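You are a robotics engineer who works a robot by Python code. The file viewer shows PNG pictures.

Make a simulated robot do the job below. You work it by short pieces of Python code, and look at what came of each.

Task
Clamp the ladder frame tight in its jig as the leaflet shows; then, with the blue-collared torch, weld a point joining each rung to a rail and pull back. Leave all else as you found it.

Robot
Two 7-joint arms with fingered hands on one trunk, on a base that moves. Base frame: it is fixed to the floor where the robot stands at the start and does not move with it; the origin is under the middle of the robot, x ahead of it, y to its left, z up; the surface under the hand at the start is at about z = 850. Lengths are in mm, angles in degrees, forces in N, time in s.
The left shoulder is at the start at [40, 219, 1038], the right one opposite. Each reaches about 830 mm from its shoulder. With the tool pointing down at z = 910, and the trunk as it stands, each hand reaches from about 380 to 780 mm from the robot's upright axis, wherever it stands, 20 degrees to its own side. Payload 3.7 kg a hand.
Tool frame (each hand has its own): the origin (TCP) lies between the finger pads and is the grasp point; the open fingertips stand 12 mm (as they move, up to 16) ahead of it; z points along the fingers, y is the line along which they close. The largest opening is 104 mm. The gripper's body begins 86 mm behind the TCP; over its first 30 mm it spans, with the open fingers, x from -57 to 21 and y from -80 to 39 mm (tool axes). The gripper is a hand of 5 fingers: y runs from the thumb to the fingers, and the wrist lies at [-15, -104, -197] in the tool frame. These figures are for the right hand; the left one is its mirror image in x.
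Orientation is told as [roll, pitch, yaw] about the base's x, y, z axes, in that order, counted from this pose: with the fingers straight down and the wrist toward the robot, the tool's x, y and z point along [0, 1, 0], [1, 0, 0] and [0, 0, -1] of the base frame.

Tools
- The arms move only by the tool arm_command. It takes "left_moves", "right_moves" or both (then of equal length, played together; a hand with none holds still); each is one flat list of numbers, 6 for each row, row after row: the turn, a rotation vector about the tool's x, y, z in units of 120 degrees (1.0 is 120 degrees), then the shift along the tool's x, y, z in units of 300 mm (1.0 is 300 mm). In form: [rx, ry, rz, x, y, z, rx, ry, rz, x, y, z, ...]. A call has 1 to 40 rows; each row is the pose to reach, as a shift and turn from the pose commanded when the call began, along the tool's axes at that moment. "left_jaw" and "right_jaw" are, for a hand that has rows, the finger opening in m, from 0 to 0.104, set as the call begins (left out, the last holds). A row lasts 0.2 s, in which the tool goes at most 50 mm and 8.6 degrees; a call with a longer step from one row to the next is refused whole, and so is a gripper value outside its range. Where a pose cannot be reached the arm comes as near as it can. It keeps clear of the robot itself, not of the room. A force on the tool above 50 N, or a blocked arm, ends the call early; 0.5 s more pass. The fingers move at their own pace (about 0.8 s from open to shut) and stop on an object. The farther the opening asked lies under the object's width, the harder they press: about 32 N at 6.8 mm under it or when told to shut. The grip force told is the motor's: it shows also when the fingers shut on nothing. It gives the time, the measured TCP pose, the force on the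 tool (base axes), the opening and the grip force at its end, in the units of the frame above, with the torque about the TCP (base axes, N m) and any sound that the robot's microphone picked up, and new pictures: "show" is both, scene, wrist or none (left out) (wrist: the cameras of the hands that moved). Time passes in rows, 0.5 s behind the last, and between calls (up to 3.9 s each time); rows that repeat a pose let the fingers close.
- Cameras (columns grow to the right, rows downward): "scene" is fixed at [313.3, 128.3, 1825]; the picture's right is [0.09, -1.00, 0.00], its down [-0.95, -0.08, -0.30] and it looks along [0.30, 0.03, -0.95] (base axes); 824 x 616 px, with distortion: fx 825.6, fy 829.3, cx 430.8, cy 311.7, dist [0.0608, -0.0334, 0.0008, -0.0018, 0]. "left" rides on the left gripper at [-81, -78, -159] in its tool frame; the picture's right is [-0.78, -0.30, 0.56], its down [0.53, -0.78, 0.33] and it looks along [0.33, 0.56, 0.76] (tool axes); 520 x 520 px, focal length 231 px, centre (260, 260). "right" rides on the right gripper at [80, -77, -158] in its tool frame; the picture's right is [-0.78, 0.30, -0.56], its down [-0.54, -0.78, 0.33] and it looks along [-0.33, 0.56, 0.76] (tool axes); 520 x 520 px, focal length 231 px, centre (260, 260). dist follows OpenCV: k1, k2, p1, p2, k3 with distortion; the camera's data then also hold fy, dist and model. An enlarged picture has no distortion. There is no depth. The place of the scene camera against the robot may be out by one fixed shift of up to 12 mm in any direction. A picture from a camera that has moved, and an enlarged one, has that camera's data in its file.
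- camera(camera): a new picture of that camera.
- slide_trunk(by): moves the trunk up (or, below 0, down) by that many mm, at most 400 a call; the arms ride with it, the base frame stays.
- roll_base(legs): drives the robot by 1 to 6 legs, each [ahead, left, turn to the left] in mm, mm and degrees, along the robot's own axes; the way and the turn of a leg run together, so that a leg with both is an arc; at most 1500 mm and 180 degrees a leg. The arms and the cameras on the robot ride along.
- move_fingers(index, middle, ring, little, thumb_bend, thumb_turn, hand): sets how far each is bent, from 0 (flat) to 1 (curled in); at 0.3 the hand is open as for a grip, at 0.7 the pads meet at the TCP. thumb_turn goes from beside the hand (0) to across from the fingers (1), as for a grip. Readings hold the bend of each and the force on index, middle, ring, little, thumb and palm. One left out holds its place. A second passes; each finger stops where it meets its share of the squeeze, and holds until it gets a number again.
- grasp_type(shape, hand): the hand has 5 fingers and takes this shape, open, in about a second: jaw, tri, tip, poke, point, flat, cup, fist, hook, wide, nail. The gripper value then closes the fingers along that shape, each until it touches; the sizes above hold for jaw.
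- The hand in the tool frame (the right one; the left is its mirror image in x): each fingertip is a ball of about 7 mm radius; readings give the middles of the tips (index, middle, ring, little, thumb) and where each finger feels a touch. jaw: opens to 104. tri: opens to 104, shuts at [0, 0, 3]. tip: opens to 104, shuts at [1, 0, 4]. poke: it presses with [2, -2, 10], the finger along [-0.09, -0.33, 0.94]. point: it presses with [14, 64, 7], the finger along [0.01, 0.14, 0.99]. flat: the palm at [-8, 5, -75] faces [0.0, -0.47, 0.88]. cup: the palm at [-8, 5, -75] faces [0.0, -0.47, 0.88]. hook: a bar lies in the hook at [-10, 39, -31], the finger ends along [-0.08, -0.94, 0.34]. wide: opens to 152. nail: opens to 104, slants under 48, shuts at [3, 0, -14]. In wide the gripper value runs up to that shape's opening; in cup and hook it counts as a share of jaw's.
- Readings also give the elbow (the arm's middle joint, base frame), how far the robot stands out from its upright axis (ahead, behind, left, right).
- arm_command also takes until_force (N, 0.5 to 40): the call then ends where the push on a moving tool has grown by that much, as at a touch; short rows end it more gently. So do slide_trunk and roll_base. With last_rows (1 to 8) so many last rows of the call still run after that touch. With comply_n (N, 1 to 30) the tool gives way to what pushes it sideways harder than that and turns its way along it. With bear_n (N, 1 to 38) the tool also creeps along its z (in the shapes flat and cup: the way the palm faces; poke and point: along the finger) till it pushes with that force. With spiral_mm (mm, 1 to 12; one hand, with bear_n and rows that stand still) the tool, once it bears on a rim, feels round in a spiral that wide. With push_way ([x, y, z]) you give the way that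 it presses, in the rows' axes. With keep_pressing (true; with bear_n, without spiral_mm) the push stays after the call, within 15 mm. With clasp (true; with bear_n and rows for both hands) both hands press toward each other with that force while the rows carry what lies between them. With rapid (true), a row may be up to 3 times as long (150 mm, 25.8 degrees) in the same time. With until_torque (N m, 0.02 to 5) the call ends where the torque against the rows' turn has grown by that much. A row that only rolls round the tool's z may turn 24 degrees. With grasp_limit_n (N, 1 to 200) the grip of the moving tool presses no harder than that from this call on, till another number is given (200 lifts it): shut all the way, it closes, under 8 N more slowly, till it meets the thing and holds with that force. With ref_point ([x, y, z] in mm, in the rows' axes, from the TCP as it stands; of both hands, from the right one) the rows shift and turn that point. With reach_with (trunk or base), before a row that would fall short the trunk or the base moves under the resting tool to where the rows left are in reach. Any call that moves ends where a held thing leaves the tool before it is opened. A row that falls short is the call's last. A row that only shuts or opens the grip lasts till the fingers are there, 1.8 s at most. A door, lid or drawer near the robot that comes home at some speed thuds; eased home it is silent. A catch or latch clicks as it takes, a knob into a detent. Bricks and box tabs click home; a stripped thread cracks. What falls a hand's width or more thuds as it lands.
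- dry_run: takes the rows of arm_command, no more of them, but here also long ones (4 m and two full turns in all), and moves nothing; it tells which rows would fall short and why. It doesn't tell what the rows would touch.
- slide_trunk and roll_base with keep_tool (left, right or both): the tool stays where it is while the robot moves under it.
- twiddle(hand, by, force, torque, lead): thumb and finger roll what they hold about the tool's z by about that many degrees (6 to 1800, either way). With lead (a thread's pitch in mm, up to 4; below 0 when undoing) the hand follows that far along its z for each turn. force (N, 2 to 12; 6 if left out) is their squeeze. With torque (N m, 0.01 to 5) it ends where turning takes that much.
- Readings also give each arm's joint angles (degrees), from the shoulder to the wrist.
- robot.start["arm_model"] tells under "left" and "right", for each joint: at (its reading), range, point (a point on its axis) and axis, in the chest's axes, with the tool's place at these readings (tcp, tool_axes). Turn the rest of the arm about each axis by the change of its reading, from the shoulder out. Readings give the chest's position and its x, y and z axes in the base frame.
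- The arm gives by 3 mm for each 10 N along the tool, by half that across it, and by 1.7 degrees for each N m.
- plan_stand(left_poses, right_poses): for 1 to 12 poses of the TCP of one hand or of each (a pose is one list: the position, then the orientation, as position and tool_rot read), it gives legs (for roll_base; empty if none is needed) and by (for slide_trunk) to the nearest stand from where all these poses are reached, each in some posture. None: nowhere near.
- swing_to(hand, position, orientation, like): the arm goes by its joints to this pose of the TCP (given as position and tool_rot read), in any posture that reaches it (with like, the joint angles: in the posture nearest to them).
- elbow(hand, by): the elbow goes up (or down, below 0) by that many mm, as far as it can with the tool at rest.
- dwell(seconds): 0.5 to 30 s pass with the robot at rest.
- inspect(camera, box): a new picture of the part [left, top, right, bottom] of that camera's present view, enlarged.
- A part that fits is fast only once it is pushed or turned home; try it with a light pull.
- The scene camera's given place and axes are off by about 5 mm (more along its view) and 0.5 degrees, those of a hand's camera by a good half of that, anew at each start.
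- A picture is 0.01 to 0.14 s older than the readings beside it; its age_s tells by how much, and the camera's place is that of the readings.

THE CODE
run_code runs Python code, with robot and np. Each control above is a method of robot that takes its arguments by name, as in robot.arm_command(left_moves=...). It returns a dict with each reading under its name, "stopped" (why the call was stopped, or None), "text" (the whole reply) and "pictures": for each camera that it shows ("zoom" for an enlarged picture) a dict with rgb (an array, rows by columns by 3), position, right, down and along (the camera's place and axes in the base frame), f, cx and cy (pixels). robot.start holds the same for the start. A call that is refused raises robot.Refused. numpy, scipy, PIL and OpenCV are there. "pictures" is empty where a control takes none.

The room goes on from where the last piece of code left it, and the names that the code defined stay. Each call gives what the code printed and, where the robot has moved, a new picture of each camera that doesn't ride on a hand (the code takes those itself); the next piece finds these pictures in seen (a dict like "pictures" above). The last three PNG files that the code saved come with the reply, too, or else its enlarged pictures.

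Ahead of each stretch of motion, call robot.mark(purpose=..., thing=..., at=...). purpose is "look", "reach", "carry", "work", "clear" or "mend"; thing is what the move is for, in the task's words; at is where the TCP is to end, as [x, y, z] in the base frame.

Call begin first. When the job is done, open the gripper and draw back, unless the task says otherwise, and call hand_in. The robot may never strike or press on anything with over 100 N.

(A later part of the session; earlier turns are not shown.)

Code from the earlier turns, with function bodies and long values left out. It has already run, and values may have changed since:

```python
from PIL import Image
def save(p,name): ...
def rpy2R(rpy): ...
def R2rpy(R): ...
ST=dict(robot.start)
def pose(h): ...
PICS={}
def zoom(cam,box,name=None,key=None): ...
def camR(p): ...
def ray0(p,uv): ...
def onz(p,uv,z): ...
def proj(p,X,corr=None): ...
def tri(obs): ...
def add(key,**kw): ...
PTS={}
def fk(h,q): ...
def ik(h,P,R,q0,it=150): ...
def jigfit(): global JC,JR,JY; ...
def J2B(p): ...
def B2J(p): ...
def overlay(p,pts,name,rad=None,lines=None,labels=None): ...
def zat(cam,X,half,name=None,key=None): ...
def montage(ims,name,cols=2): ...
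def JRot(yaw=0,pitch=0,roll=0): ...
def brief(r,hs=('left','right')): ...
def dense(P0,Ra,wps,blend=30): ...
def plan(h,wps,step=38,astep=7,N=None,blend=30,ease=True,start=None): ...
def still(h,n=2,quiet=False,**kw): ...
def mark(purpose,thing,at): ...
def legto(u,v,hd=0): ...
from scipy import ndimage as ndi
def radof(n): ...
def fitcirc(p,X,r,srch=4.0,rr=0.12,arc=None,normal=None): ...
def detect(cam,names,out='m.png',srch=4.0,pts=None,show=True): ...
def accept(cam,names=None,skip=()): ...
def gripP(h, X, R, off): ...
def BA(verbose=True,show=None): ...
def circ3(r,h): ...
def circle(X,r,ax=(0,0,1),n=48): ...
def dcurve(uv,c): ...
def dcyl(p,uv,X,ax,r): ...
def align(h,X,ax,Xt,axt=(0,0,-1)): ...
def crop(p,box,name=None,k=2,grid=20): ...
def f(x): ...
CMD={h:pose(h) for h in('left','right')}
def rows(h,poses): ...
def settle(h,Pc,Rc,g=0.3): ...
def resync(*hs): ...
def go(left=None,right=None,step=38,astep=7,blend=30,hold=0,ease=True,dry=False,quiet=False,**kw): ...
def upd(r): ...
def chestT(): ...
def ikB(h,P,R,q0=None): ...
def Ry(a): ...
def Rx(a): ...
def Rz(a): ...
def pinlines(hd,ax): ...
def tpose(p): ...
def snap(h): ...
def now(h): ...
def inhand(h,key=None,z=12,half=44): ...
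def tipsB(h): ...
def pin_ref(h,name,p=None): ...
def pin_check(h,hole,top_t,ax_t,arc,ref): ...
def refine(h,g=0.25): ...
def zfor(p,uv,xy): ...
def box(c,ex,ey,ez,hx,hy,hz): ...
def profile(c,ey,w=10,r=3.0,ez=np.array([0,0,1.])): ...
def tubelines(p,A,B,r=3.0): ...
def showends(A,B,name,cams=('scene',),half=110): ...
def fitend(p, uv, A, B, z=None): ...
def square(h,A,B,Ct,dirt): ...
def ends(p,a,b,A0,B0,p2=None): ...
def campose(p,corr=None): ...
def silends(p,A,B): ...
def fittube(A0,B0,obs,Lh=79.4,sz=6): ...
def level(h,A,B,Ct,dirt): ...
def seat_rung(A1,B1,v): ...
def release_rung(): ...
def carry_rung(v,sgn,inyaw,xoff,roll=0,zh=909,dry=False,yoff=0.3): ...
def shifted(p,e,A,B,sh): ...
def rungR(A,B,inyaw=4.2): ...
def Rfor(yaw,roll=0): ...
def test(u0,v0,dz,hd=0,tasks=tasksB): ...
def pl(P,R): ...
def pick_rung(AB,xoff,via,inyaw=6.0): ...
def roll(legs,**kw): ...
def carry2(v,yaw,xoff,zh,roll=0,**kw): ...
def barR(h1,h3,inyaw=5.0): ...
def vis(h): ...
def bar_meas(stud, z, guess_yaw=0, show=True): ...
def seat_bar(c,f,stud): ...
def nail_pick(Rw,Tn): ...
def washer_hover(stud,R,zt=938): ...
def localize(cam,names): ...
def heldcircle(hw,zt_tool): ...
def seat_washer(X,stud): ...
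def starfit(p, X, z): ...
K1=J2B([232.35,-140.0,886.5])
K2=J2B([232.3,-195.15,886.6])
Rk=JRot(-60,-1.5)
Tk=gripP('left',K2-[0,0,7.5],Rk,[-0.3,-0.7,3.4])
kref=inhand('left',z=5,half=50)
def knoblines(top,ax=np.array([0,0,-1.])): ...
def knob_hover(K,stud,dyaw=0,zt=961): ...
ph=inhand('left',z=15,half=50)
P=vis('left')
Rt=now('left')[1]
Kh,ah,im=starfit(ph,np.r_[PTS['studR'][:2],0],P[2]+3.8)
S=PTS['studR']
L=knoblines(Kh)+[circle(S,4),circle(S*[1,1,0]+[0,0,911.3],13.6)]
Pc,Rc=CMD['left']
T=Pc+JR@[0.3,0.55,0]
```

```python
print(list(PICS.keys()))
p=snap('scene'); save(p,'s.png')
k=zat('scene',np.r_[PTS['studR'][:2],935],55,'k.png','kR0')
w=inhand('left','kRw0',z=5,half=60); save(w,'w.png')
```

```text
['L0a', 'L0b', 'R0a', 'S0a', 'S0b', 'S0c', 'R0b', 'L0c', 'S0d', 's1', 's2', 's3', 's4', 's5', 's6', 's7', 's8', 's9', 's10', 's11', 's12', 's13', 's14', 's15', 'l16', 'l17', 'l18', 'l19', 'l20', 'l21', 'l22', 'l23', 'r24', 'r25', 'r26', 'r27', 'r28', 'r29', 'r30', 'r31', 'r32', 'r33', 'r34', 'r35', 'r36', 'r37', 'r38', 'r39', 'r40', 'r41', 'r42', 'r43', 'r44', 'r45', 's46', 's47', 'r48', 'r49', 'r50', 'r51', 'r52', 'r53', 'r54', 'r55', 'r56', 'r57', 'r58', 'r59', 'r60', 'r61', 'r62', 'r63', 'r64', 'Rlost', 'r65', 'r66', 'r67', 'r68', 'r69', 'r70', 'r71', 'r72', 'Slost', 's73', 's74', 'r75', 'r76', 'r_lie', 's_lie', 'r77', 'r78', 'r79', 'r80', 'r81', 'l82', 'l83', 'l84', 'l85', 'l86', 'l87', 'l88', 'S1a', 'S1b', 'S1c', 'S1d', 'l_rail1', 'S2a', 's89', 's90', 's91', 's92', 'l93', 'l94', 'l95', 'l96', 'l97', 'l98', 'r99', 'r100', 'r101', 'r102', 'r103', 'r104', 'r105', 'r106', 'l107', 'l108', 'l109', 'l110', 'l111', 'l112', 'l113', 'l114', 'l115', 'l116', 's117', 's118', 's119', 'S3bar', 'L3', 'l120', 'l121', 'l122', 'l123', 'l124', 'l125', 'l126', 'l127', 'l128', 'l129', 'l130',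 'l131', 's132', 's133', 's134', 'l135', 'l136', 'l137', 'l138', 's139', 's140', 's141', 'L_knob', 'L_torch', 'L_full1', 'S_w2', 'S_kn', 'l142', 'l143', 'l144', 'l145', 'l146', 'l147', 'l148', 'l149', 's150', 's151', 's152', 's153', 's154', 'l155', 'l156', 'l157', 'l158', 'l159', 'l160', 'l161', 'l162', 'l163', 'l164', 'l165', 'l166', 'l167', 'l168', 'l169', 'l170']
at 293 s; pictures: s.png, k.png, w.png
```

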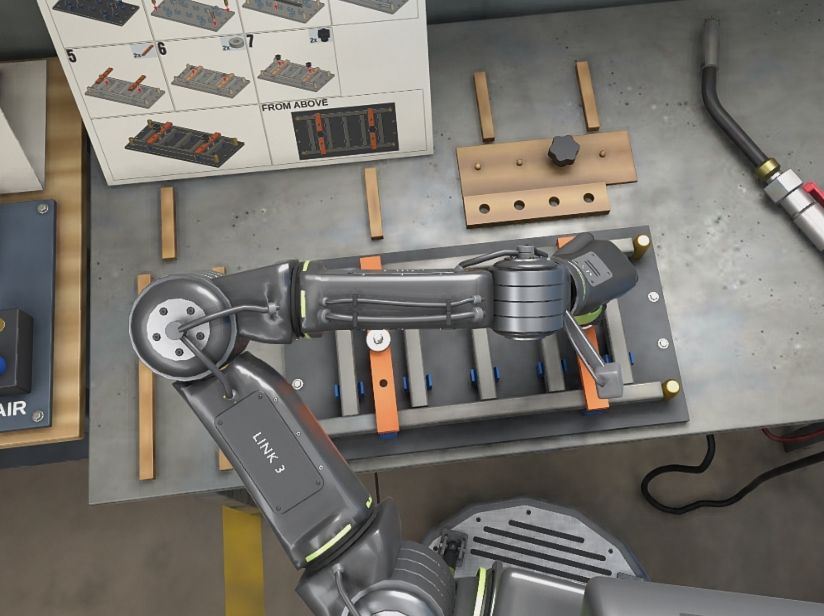

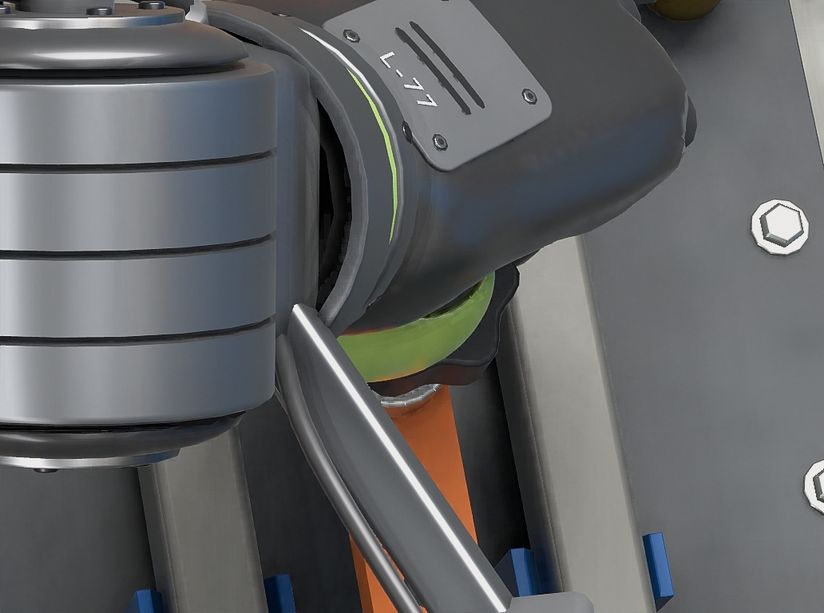

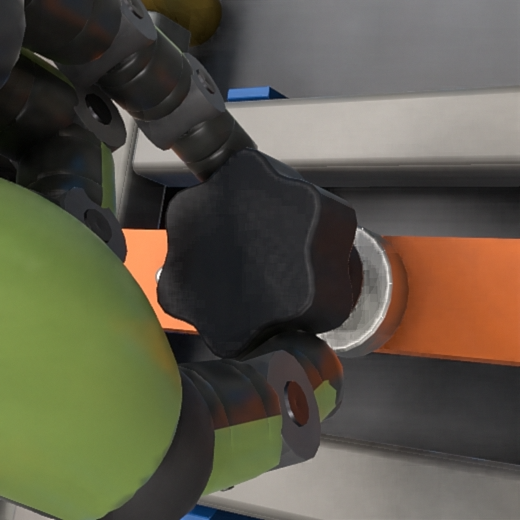

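```python
z=zoom('scene',[230,15,440,172],'l1.png')
save(PICS['L_full1'],'l2.png'); save(PICS['L_torch'],'l3.png')
print(ST['left_position'],ST['left_joint angles'],ST['left_finger forces'],ST['left_fingertips'],ST['left_touch'],ST['left_force'])
```

```text
[603.8, -30.5, 944.9] [117.9, 50.6, -96.6, 127.6, 88.5, -61.0, 42.3] [8.7, 0.0, 0.0, 0.0, 9.5, 0.0] [[-0.9, 22.1, 3.6], [8.6, -2.9, -59.7], [24.5, -3.7, -66.1], [37.0, -4.9, -70.9], [-1.1, -25.6, 2.9]] [[0.4, 17.0, 3.7], None, None, None, [-1.8, -19.6, 2.8]] [-1.6, 1.2, 0.3]
at 293 s; pictures: l1.png, l2.png, l3.png
```

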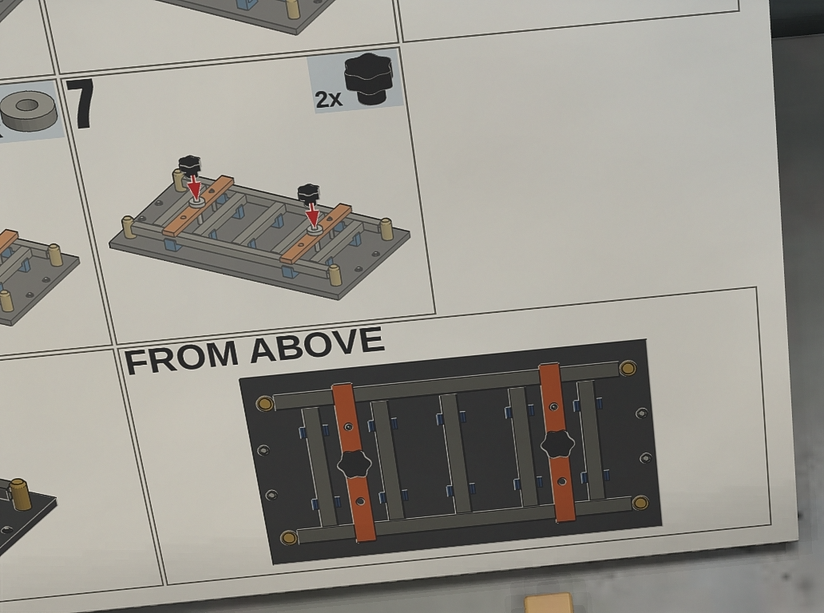

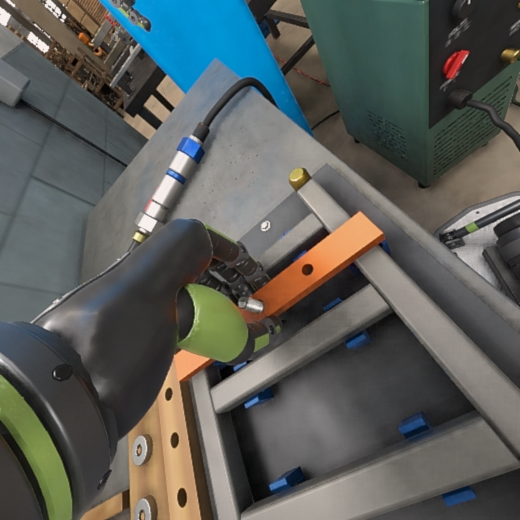

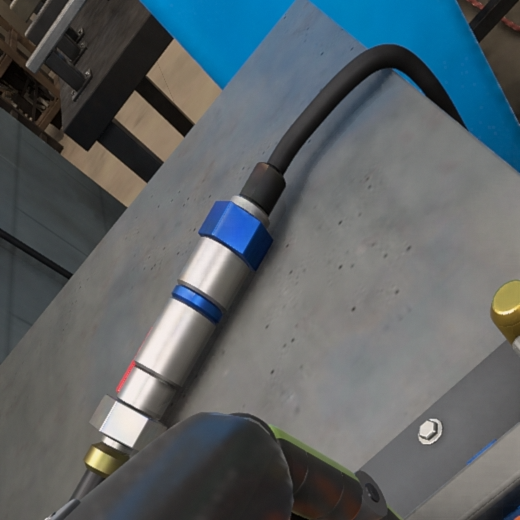

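```python
k0=starfit(w,np.r_[PTS['studR'][:2],0],948.8)
mark('work','knob',np.r_[PTS['studR'][:2],941])
r=upd(robot.twiddle(hand='left',by=720,force=8,torque=0.4,lead=1.5)); brief(r,['left']); print(r['text'])
resync('left')
w1=inhand('left','kRw1',z=5,half=60); save(w1,'w.png')
```

```text
star [   0.89 -120.85  948.8 ] lobe dir 32.8 r [17.99  1.71]
t 334.7 stopped: None
  left J [   0.31 -120.33  941.  ] rot [  0.    -1.3  -60.23] F [-0.27  0.16 -0.3 ] T [0.   0.01 0.02] gap 40.6 grip 0.1 ff [0.0, 0.1, 0.0, 0.1, 0.1, 0.0] q [118.  50. -97. 128.  88. -61.  43.]
  > fingers rolled: 719.0
  > strokes: 21
time: 334.7
left_position: [604.3, -31.6, 941.0]
left_tool_rot: [0.0, -1.3, -48.4]
left_force: [-0.3, 0.1, -0.3]
left_ft_torque: [0.0, 0.01, 0.02]
left_finger_gap: 40.6
left_grip_force: 0.1
left_shape: tip
left_bend: [0.54, 0.96, 0.98, 0.99, 0.54, 1.0]
left_finger forces: [0.0, 0.1, 0.0, 0.1, 0.1, 0.0]
left_fingertips: [[-1.4, 27.4, 3.8], [8.8, -3.2, -51.1], [24.6, -5.0, -59.6], [36.8, -5.9, -66.0], [1.1, -28.8, 3.0]]
left_joint angles: [117.5, 50.5, -96.8, 127.9, 87.8, -60.8, 42.7]
left_elbow: [496.7, 352.5, 1125.6]
right_position: [602.7, -478.6, 1010.4]
right_tool_rot: [15.2, -0.2, -8.1]
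right_force: [-0.6, -0.2, 0.4]
right_ft_torque: [-0.03, 0.01, 0.03]
right_finger_gap: 43.0
right_grip_force: 0.1
right_shape: tip
right_bend: [0.54, 0.93, 0.95, 0.96, 0.53, 1.0]
right_finger forces: [0.1, 0.0, 0.0, 0.1, 0.0, 0.0]
right_fingertips: [[1.0, 27.2, 3.6], [-8.6, -4.6, -47.1], [-24.7, -7.3, -54.6], [-37.1, -9.1, -61.6], [0.2, -28.0, 2.8]]
right_joint angles: [122.9, 79.1, -94.5, 104.4, -82.2, 75.8, -147.5]
right_elbow: [232.5, -601.5, 1067.2]
trunk travel left (down, up): [-263.0, 208.0]
robot x, y, heading: [201.0, -67.5, -8.2]
stands out: [506.0, 414.0, 516.0, 591.0]
chest position: [202.0, -63.8, 1025.2]
chest axes: [[0.9899, -0.1415, -0.0007], [0.1415, 0.9899, 0.0009], [0.0006, -0.001, 1.0]]
fingers rolled: 719.0
strokes: 21
at 335 s; pictures: scene, w.png
```

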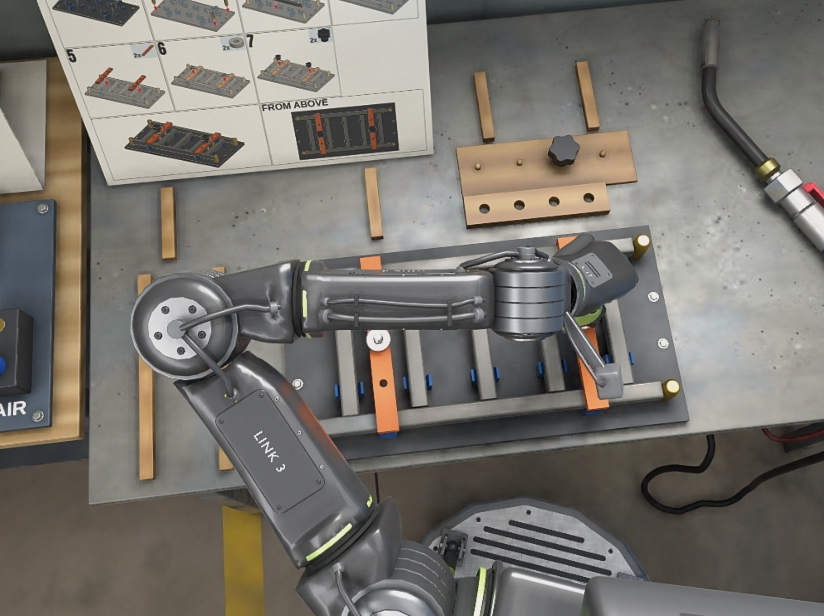

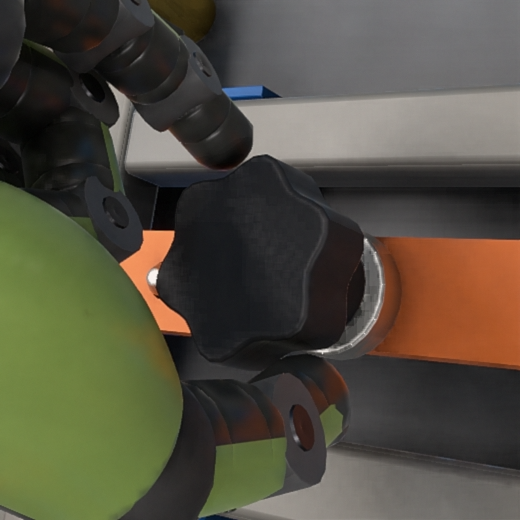

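```python
for key,p in (('before',w),('after',w1)):
    for z in (949,946,943):
        print(key,z,end=' '); c=starfit(p,np.r_[PTS['studR'][:2],0],z)
ks=zat('scene',np.r_[PTS['studR'][:2],935],55,'k.png','kR1')
print(B2J(PTS['studR']))
```

```text
before 949 star [   0.75 -120.82  949.  ] lobe dir 32.8 r [17.97  1.71]
before 946 star [   2.89 -121.35  946.  ] lobe dir 32.8 r [18.32  1.74]
before 943 star [   3.45 -118.04  943.  ] lobe dir 16.2 r [18.24  2.13]
after 949 star [  -4.32 -119.81  949.  ] lobe dir 21.0 r [17.38  1.65]
after 946 star [  -2.18 -120.33  946.  ] lobe dir 21.0 r [17.73  1.68]
after 943 star [  -0.05 -120.85  943.  ] lobe dir 21.0 r [18.09  1.72]
[  -0.12 -119.93  925.2 ]
at 335 s; pictures: k.png
```

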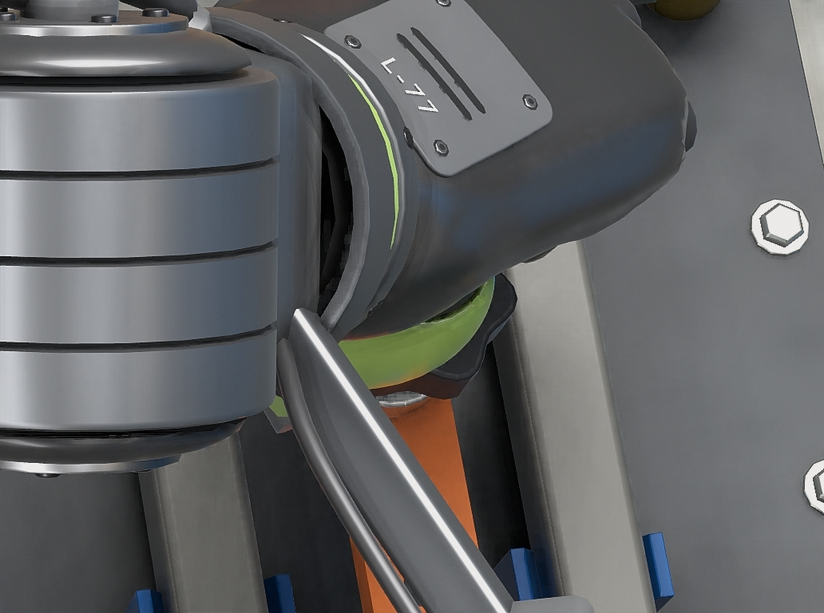

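```python
r=upd(robot.twiddle(hand='left',by=540,force=10,torque=0.6,lead=3)); brief(r,['left'])
resync('left')
w2=inhand('left','kRw2',z=5,half=60); save(w2,'w.png')
for z in (944,942,940):
    print(z,end=' '); c=starfit(w2,np.r_[PTS['studR'][:2],0],z)
```

```text
t 409.7 stopped: the twist at the wrist rose to the torque asked for
  left J [  -0.98 -119.14  939.5 ] rot [ -0.7   -1.1  -20.13] F [-0.1   0.02 -0.8 ] T [ 0.01 -0.02  0.  ] gap 53.0 grip 0.0 ff [0.1, 0.0, 0.1, 0.1, 0.0, 0.0] q [120.  38. -96. 131.  78. -85.  94.]
  > fingers rolled: 522.0
  > strokes: 18
  > stopped: the twist at the wrist rose to the torque asked for
944 star [  -1.67 -119.86  944.  ] lobe dir 13.7 r [17.55  1.74]
942 star [  -0.37 -119.25  942.  ] lobe dir 13.7 r [17.79  1.78]
940 star [   0.92 -118.62  940.  ] lobe dir 13.7 r [18.02  1.8 ]
at 410 s; pictures: scene, w.png
```

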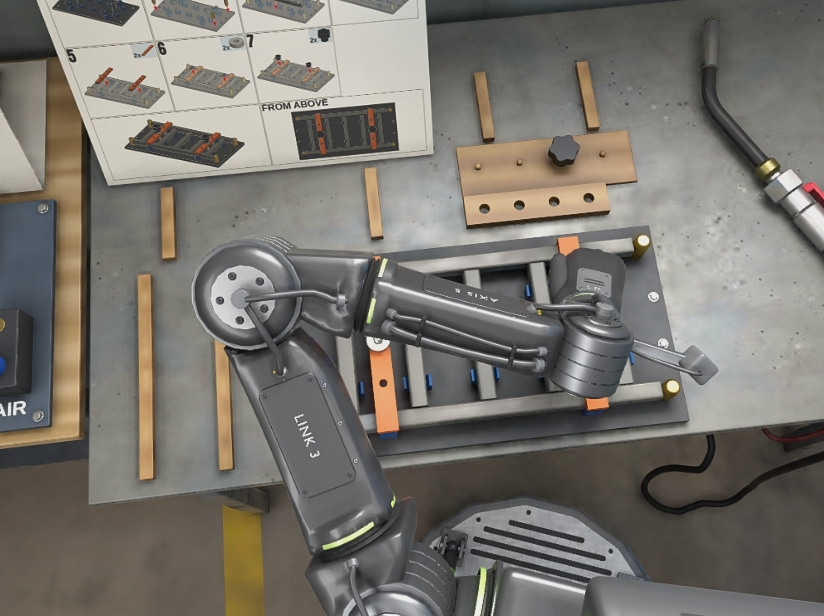

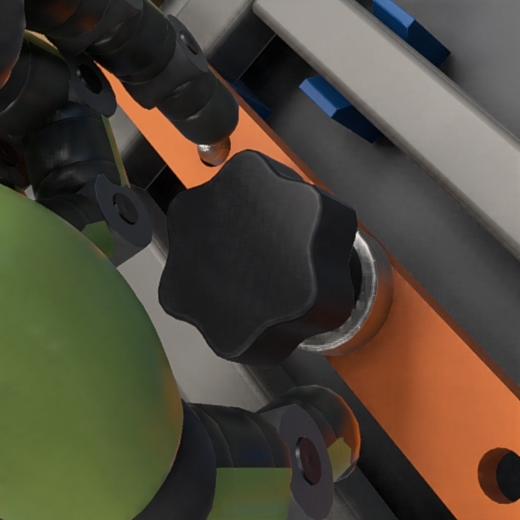

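```python
Pc,Rc=pose('left'); S=np.r_[PTS['studR'][:2],0]
print(ST['left_fingertips'])
Rg=JRot(-20.1,-1.2); Tg=gripP('left',np.r_[S[:2],934.8],Rg,[-0.6,-0.7,3.4]); print(B2J(Tg),B2J(Pc))
mark('work','knob',Tg)
r=go(left=[(Tg,Rg)],hold=4,left_jaw=0.031,grasp_limit_n=30); print(ST['left_touch'])
wa=inhand('left','kRw3',z=5,half=60); ca=starfit(wa,S,942)
```

```text
[[-0.5, 33.6, 3.7], [9.0, -3.7, -47.6], [25.5, -6.8, -56.5], [35.5, -8.0, -62.2], [0.0, -34.9, 3.0]]
[   0.67 -119.58  938.21] [  -0.98 -119.14  939.5 ]
t 411.1 stopped: None
  left J [   1.67 -117.76  939.  ] rot [ -0.2   -0.7  -20.23] F [-1.6   1.15 -0.1 ] T [0.06 0.04 0.03] gap 32.0 grip 12.2 ff [18.3, 0.0, 0.1, 0.0, 19.8, 0.1] q [120.  38. -96. 131.  78. -85.  93.]
  > left joints allow a turn about the tool's z of: [240.0, -130.0]
[[-2.3, 18.1, 3.0], None, None, None, [-0.9, -19.3, 2.2]]
star [  -0.99 -118.71  942.  ] lobe dir 13.7 r [17.74  1.71]
at 411 s; pictures: scene, 1187_zoom.png
```

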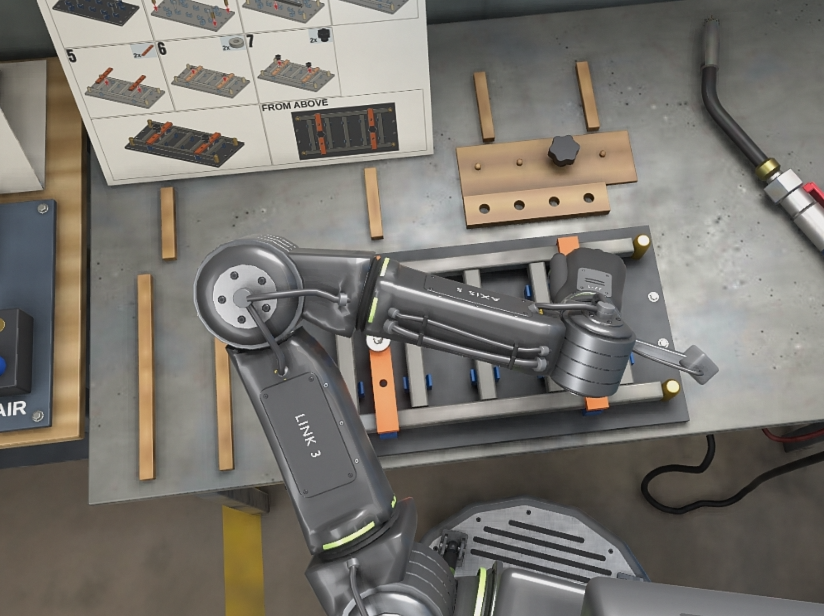

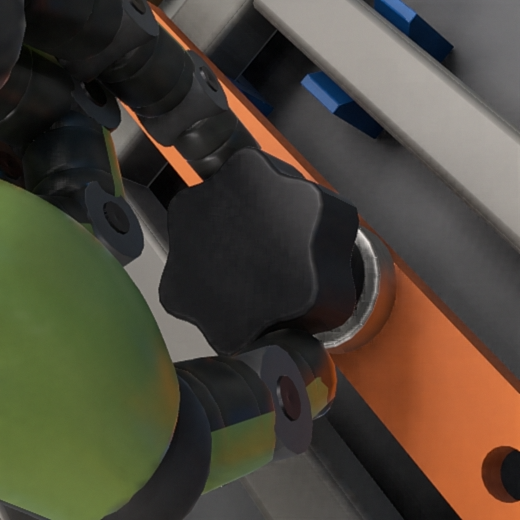

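```python
Rg2=JRot(-44,-1.2); Tg2=gripP('left',np.r_[S[:2],934.8],Rg2,[-0.6,-0.7,3.4])
r=go(left=[(Tg2,Rg2)],astep=1.5,ease=False,left_jaw=0.026,until_torque=0.65); print(ST['left_touch'])
wb=inhand('left','kRw4',z=5,half=60); cb=starfit(wb,S,942); save(wb,'w.png')
```

```text
t 415.9 stopped: None
  left J [   1.15 -120.2   938.4 ] rot [  0.    -0.9  -43.33] F [-1.18 -0.26  1.9 ] T [0.03 0.04 0.45] gap 29.3 grip 16.9 ff [17.0, 0.0, 0.0, 0.1, 18.0, 0.1] q [117.  46. -95. 131.  80. -71.  66.]
  > left joints allow a turn about the tool's z of: [220.0, -150.0]
[[0.3, 16.2, 4.2], None, None, None, [-2.7, -19.7, 3.0]]
star [   1.73 -118.91  942.  ] lobe dir 12.5 r [17.86  1.62]
at 416 s; pictures: scene, w.png
```

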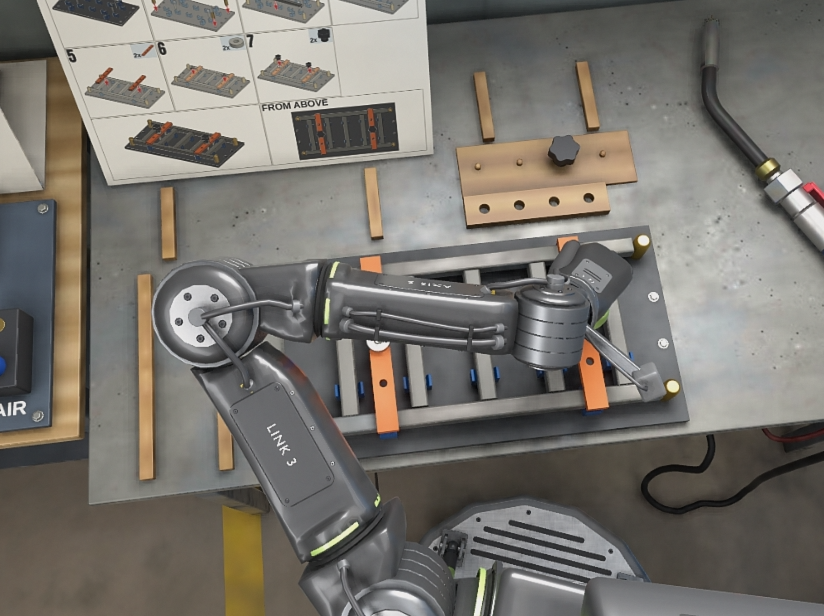

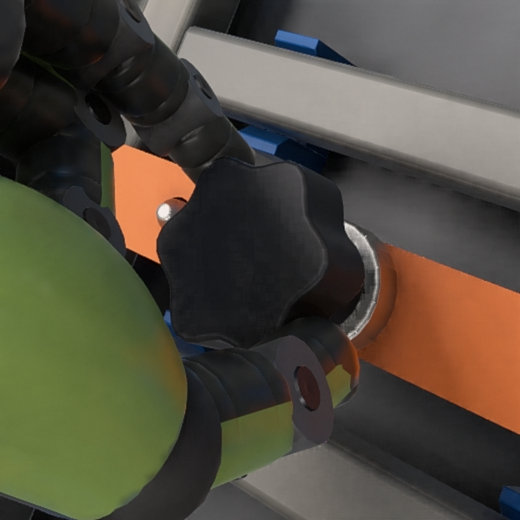

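```python
Pc,Rc=CMD['left']
Rk=JRot(-60,-1.5); Tk=gripP('left',K1-[0,0,7.5],Rk,[-0.3,-0.7,3.4]); print(B2J(Tk))
mark('reach','knob',Tk)
r=go(left=[(Pc+[0,0,45],Rc,25),(np.r_[Tk[:2],975],Rk,35),(Tk+[0,0,24],Rk)],left_jaw=0.048,step=34)
wk=zat('left',K1,60,None,'k1w'); c=starfit(wk,K1,886.5); sk=zat('scene',np.r_[PTS['studR'][:2],935],55,'k.png','kR5')
save(wk,'w.png'); print(B2J(K1))
```

```text
[ 232.92 -140.38  882.42]
t 418.7 stopped: None
  left J [ 232.08 -141.08  906.2 ] rot [  0.1   -1.5  -60.33] F [ 0.17 -0.65 -0.3 ] T [0.   0.01 0.02] gap 47.4 grip 0.1 ff [0.0, 0.0, 0.1, 0.0, 0.0, 0.1] q [ 99.  37. -91.  74.  98. -58.  -3.]
  > left joints allow a turn about the tool's z of: [50.0, -140.0]
star [ 231.53 -140.13  886.5 ] lobe dir 29.9 r [17.86  1.68]
[ 232.35 -140.    886.5 ]
at 419 s; pictures: scene, k.png, w.png
```

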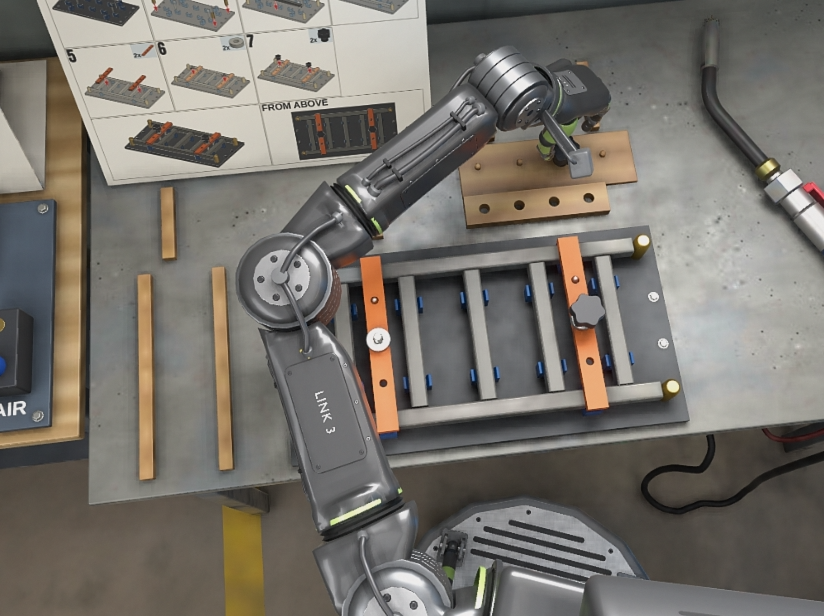

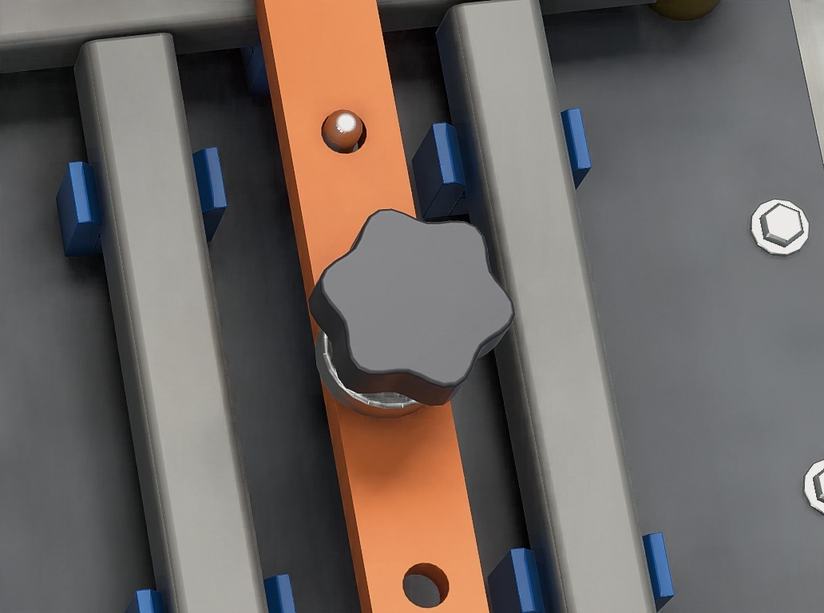

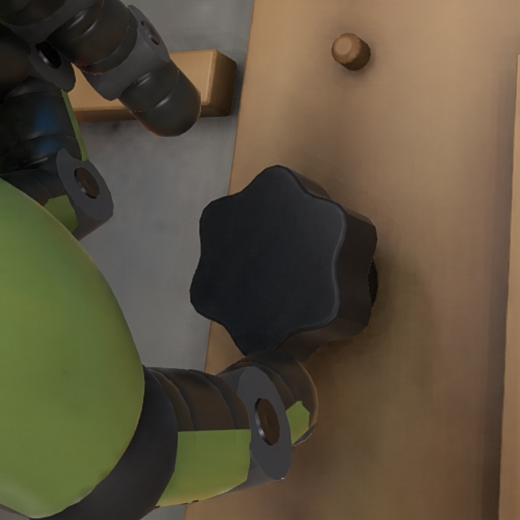

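```python
for z in (944,942,940):
    print(z,end=' '); c=starfit(sk,np.r_[PTS['studR'][:2],0],z)
r=go(left=[(Tk,Rk)],step=12)
r=still('left',4,left_jaw=0.024,grasp_limit_n=10); print(ST['left_touch'],ST['left_fingertips'])
wk=inhand('left','k1g',z=5,half=60); c=starfit(wk,K1,886.5); save(wk,'w.png')
```

```text
944 star [  -0.53 -119.43  944.  ] lobe dir 13.5 r [17.33  1.71]
942 star [   0.05 -119.92  942.  ] lobe dir 13.5 r [17.37  1.71]
940 star [   0.63 -120.41  940.  ] lobe dir 13.5 r [17.41  1.71]
t 420.1 stopped: None
  left J [ 233.47 -141.27  882.5 ] rot [  0.    -1.6  -60.23] F [ 0.02  0.1  -1.  ] T [-0.02  0.    0.  ] gap 47.4 grip 0.1 ff [0.0, 0.1, 0.0, 0.0, 0.1, 0.0] q [ 97.  38. -92.  76.  96. -55.  -2.]
  > left joints allow a turn about the tool's z of: [50.0, -140.0]
t 421.7 stopped: None
  left J [ 233.54 -141.39  882.6 ] rot [  0.    -1.6  -60.23] F [ 0.51 -0.51  0.2 ] T [ 0.01 -0.    0.03] gap 32.8 grip 4.6 ff [4.4, 0.0, 0.0, 0.1, 4.4, 0.0] q [ 97.  38. -92.  76.  96. -55.  -2.]
  > left joints allow a turn about the tool's z of: [50.0, -140.0]
[[-1.4, 18.1, 3.9], None, None, None, [-0.6, -18.9, 3.4]] [[0.3, 23.0, 4.2], [8.7, -3.7, -55.9], [24.6, -5.6, -63.5], [35.4, -7.6, -67.4], [0.3, -24.3, 3.2]]
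star [ 233.   -140.91  886.5 ] lobe dir 30.2 r [18.07  1.73]
at 422 s; pictures: scene, w.png
```

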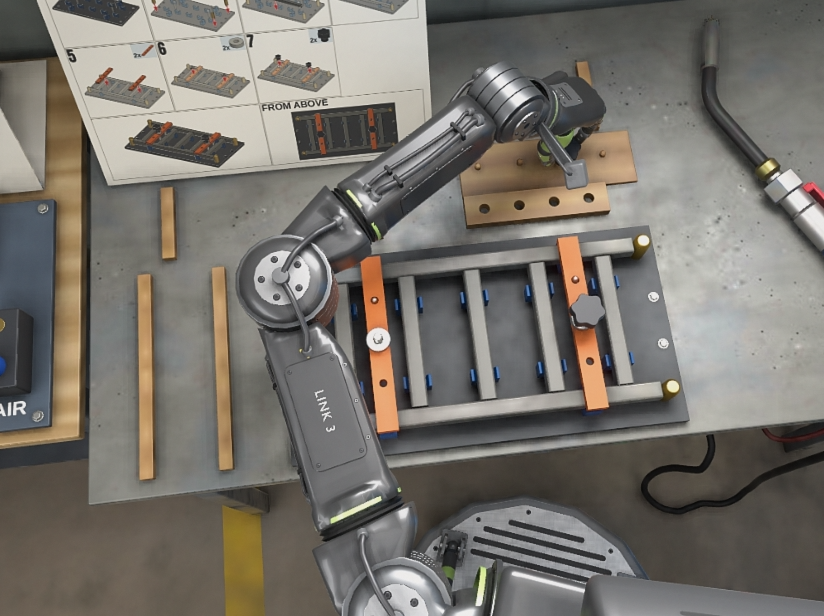

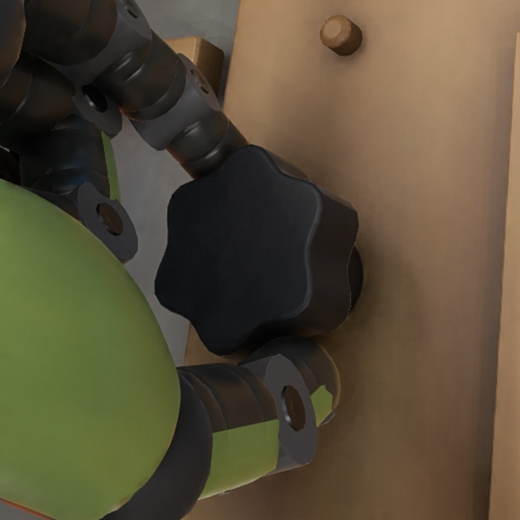

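```python
Pc,Rc=CMD['left']
for dy in (0,-15,-30):
    Q=Rz(dy); T=np.r_[PTS['studL'][:2],961]+Q@(Pc-K1)
    print(dy); go(left=[(Pc+[0,0,98],Rc,35),(T+[0,0,20],Q@Rc,10),(T,Q@Rc)],step=34,dry=True)
    try: print(ikB('left',T,Q@Rc,ST['left_joint angles']))
    except Exception as e: print(e)
```

```text
0
16 rows; every row is in reach
left fingertips at the last pose, as now bent (base frame): [[572.0, 186.0, 953.0], [560.0, 212.0, 1013.0], [570.0, 225.0, 1019.0], [577.0, 233.0, 1024.0], [540.0, 221.0, 953.0]]
(array([ 91.,  99., -63., 130., 113., -73.,  -5.]), np.float64(0.0), 14, array([-212.54,  431.02, 1037.22]))
-15
16 rows; every row is in reach
left fingertips at the last pose, as now bent (base frame): [[566.0, 182.0, 953.0], [562.0, 211.0, 1013.0], [575.0, 221.0, 1019.0], [584.0, 227.0, 1024.0], [545.0, 225.0, 953.0]]
(array([ 91.,  97., -64., 125., 121., -76., -23.]), np.float64(0.0), 19, array([-197.5 ,  426.95, 1037.12]))
-30
16 rows; every row is in reach
left fingertips at the last pose, as now bent (base frame): [[560.0, 180.0, 953.0], [564.0, 209.0, 1013.0], [579.0, 215.0, 1019.0], [589.0, 218.0, 1024.0], [551.0, 227.0, 953.0]]
(array([ 89.,  93., -64., 119., 128., -82., -38.]), np.float64(0.0), 25, array([-176.26,  419.8 , 1037.67]))
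at 422 s; pictures: scene
```

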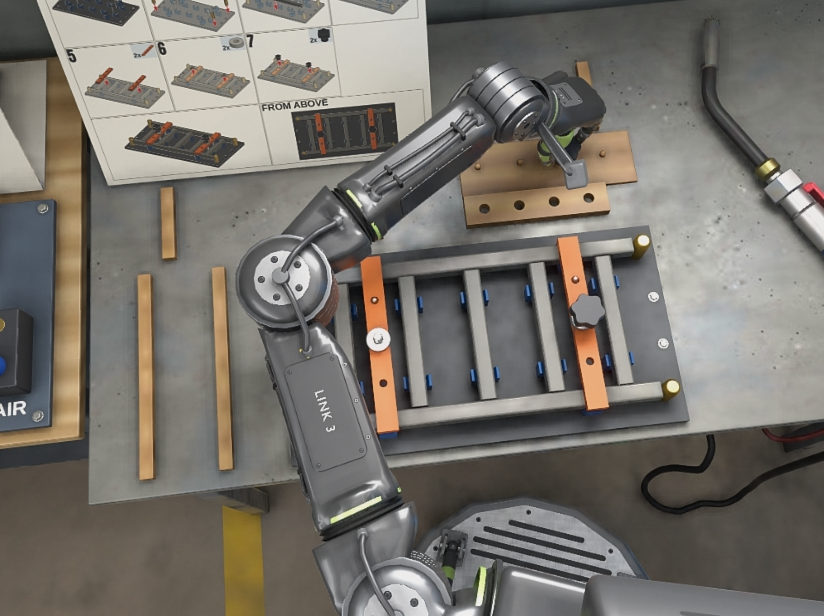

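```python
knob_hover(K1,'studL',dyaw=-15)
SL=np.r_[PTS['studL'][:2],0]
wk=inhand('left','k1h',z=12,half=60); c=starfit(wk,SL,961); save(wk,'w.png')
sk=zat('scene',np.r_[PTS['studL'][:2],935],55,'k.png','kL0'); print(B2J(PTS['studL']),B2J(CMD['left'][0]))
```

```text
t 425.4 stopped: None
  left J [  0.53 121.25 957.2 ] rot [ -0.2   -1.6  -75.13] F [ 0.15 -0.75 -0.7 ] T [ 0.   -0.03  0.02] gap 30.6 grip 4.7 ff [4.4, 0.0, 0.0, 0.0, 4.3, 0.1] q [107.  96. -77. 124. 121. -79. -21.]
  > left joints allow a turn about the tool's z of: [160.0, -60.0]
[[-0.6, 17.9, 4.1], None, None, None, [-0.8, -18.4, 2.9]]
star [ -1.67 119.97 961.  ] lobe dir 14.7 r [17.88  1.75]
[ -0.09 120.15 925.23] [  0.48 119.91 957.02]
at 425 s; pictures: scene, w.png, k.png
```

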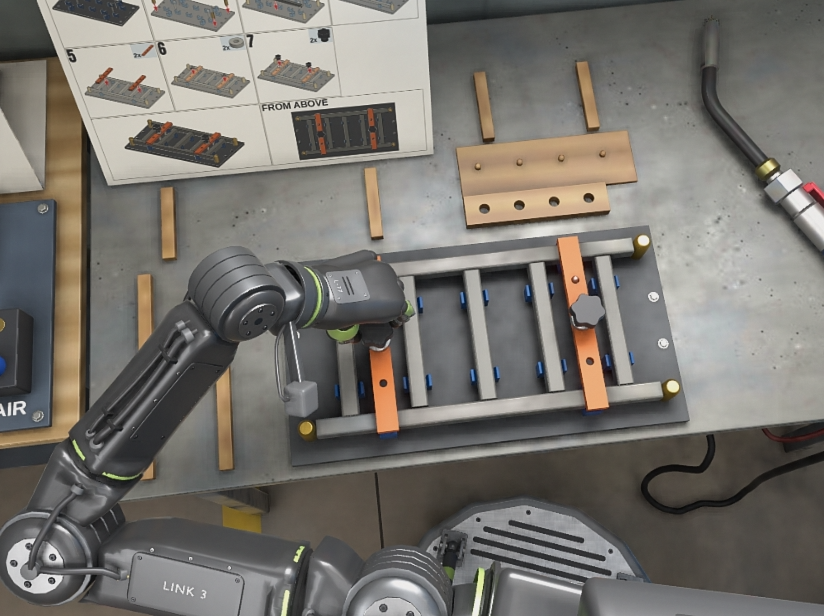

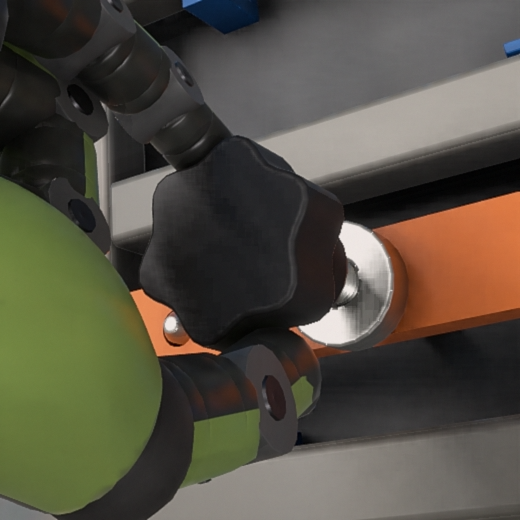

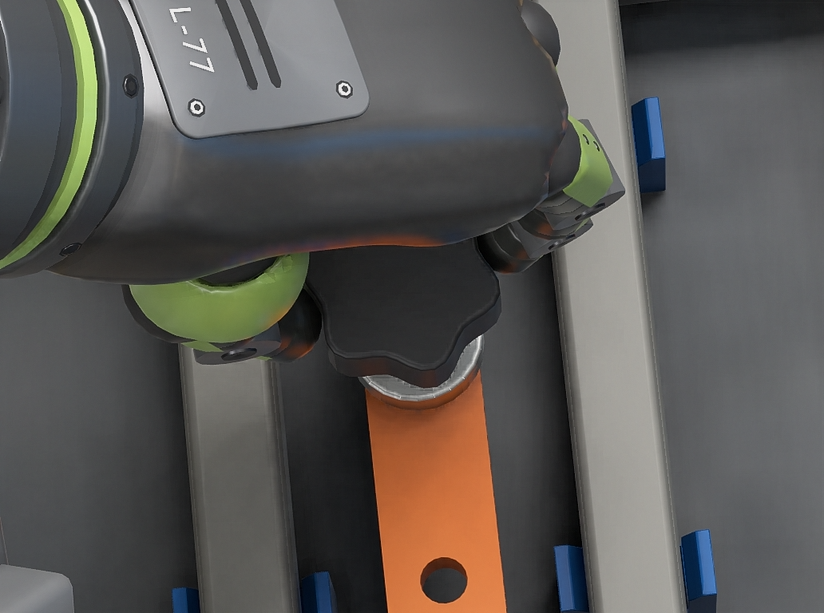

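```python
def starline(C,ang,r0=17.4,a=1.71):
    t=np.linspace(0,2*np.pi,181); r=r0+a*np.cos(6*(t-np.radians(ang))); return C+np.c_[r*np.cos(t),r*np.sin(t),0*t]@JR.T
C=np.r_[PTS['studL'][:2],961]
overlay(sk,[],'k.png',lines=[starline(C,14.9)])
# knob in the hand: at the pick and now
for key in ('k1g','k1h'):
    p=PICS[key]; P,Rt=p['tool']
    X=(K1 if key=='k1g' else C)
    c=starfit(p,X,X[2]); 
    d=c[0]-np.array(p['position']); A=np.array([p['right'],p['down'],p['along']]); q=A@d; print(key,'cam coords',q)
```

```text
star [ 233.   -140.91  886.5 ] lobe dir 30.2 r [18.07  1.73]
k1g cam coords [  0.55  33.1  188.48]
star [ -1.67 119.97 961.  ] lobe dir 14.7 r [17.88  1.75]
k1h cam coords [  0.96  32.71 186.89]
at 425 s; pictures: k.png
```

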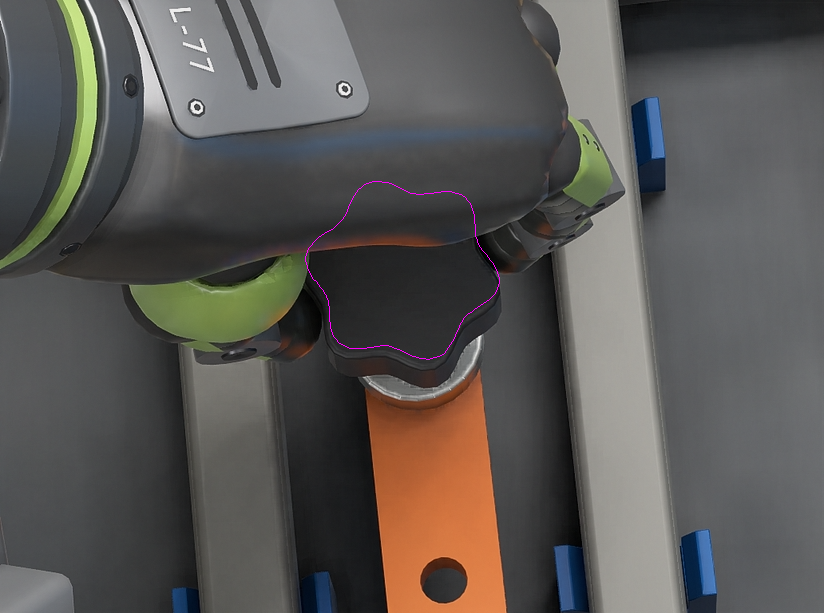

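```python
im=crop(sk,[280,220,540,420],'k.png',3)
def edgefit(p,C,ang,t0,t1,r0=17.4,a=1.71):
    img=ndi.gaussian_filter(p['rgb'].astype(float).mean(2),0.8); gy,gx=np.gradient(img); G=np.hypot(gx,gy); t=np.radians(np.linspace(t0,t1,120)); out=[]
    for du in np.arange(-4,4.01,.2):
        for dv in np.arange(-3,3.01,.2):
            r=r0+a*np.cos(6*(t-np.radians(ang))); c=proj(p,C+np.c_[r*np.cos(t)+du,r*np.sin(t)+dv,0*t]@JR.T)
            out.append(((ndi.map_coordinates(G,[c[:,1],c[:,0]],order=1)**0.5).mean(),du,dv))
    out.sort(reverse=True); return out[:4]
e=edgefit(sk,C,14.9,100,280); print(np.round(e,2))
overlay(sk,[],'k2.png',lines=[starline(C+JR@np.array([e[0][1],e[0][2],0]),14.9)])
```

```text
[[ 2.4  -1.8   0.8 ]
 [ 2.3  -1.8   1.  ]
 [ 2.27 -1.8   0.6 ]
 [ 2.23 -2.    0.2 ]]
at 425 s; pictures: k.png, k2.png
```

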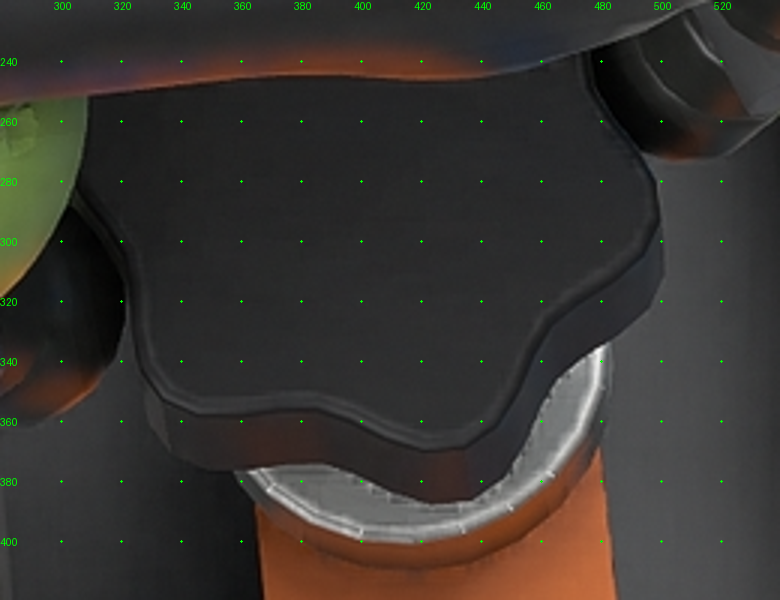

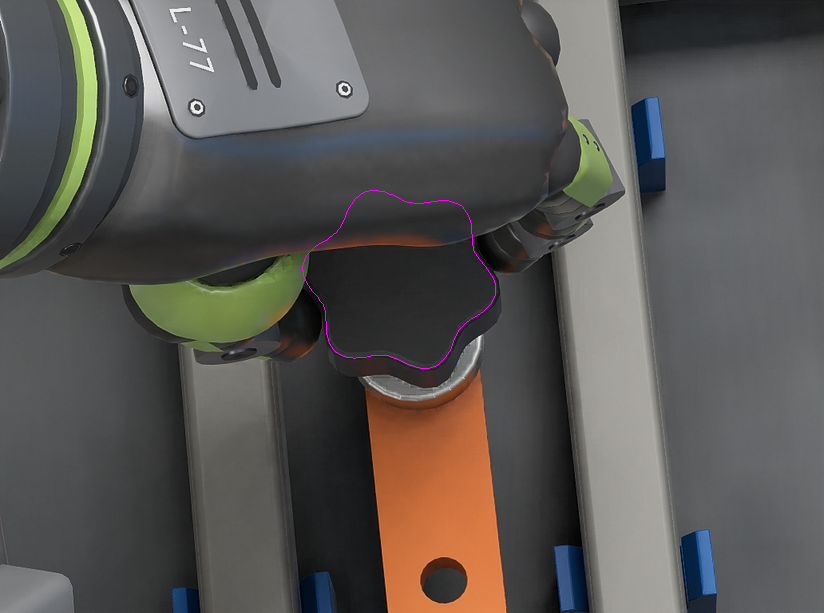

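```python
pR=PICS['kR5']; CR=np.r_[PTS['studR'][:2],942.2]
def edgefit2(p,C,ang,t0,t1,r0,rng):
    img=ndi.gaussian_filter(p['rgb'].astype(float),(0.8,0.8,0)); G=np.sqrt(sum(np.gradient(img[...,k])[0]**2+np.gradient(img[...,k])[1]**2 for k in range(3))); t=np.radians(np.linspace(t0,t1,120)); out=[]
    for du in np.arange(rng[0],rng[1],.1):
        for dv in np.arange(-2,2.01,.2):
            r=r0+1.75*np.cos(6*(t-np.radians(ang))); c=proj(p,C+np.c_[r*np.cos(t)+du,r*np.sin(t)+dv,0*t]@JR.T)
            out.append(((ndi.map_coordinates(G,[c[:,1],c[:,0]],order=1)**0.5).mean(),du,dv))
    out.sort(reverse=True); return np.round(out[0],2)
for r0 in (17.4,17.8,18.2):
    print(r0,'ref bottom',edgefit2(pR,CR-[0,0,14.5],13.5,120,215,r0,(-2,1.5)),'held bottom',edgefit2(sk,C-[0,0,14.5],14.9,125,250,r0,(-3,1)))
overlay(pR,[],'k.png',lines=[starline(CR,13.5),starline(CR-[0,0,14.5],13.5,17.8)])
overlay(sk,[],'k2.png',lines=[starline(C+JR@np.array([-1.8,0.5,0]),14.9),starline(C+JR@np.array([-1.8,0.5,-14.5]),14.9,17.8)])
```

```text
17.4 ref bottom [ 6.16 -0.3   0.4 ] held bottom [ 5.69 -1.8   0.8 ]
17.8 ref bottom [ 6.21 -0.1  -0.  ] held bottom [ 5.76 -1.4   0.8 ]
18.2 ref bottom [ 6.27  0.3  -0.2 ] held bottom [ 5.93 -1.    1.  ]
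at 425 s; pictures: k.png, k2.png
```

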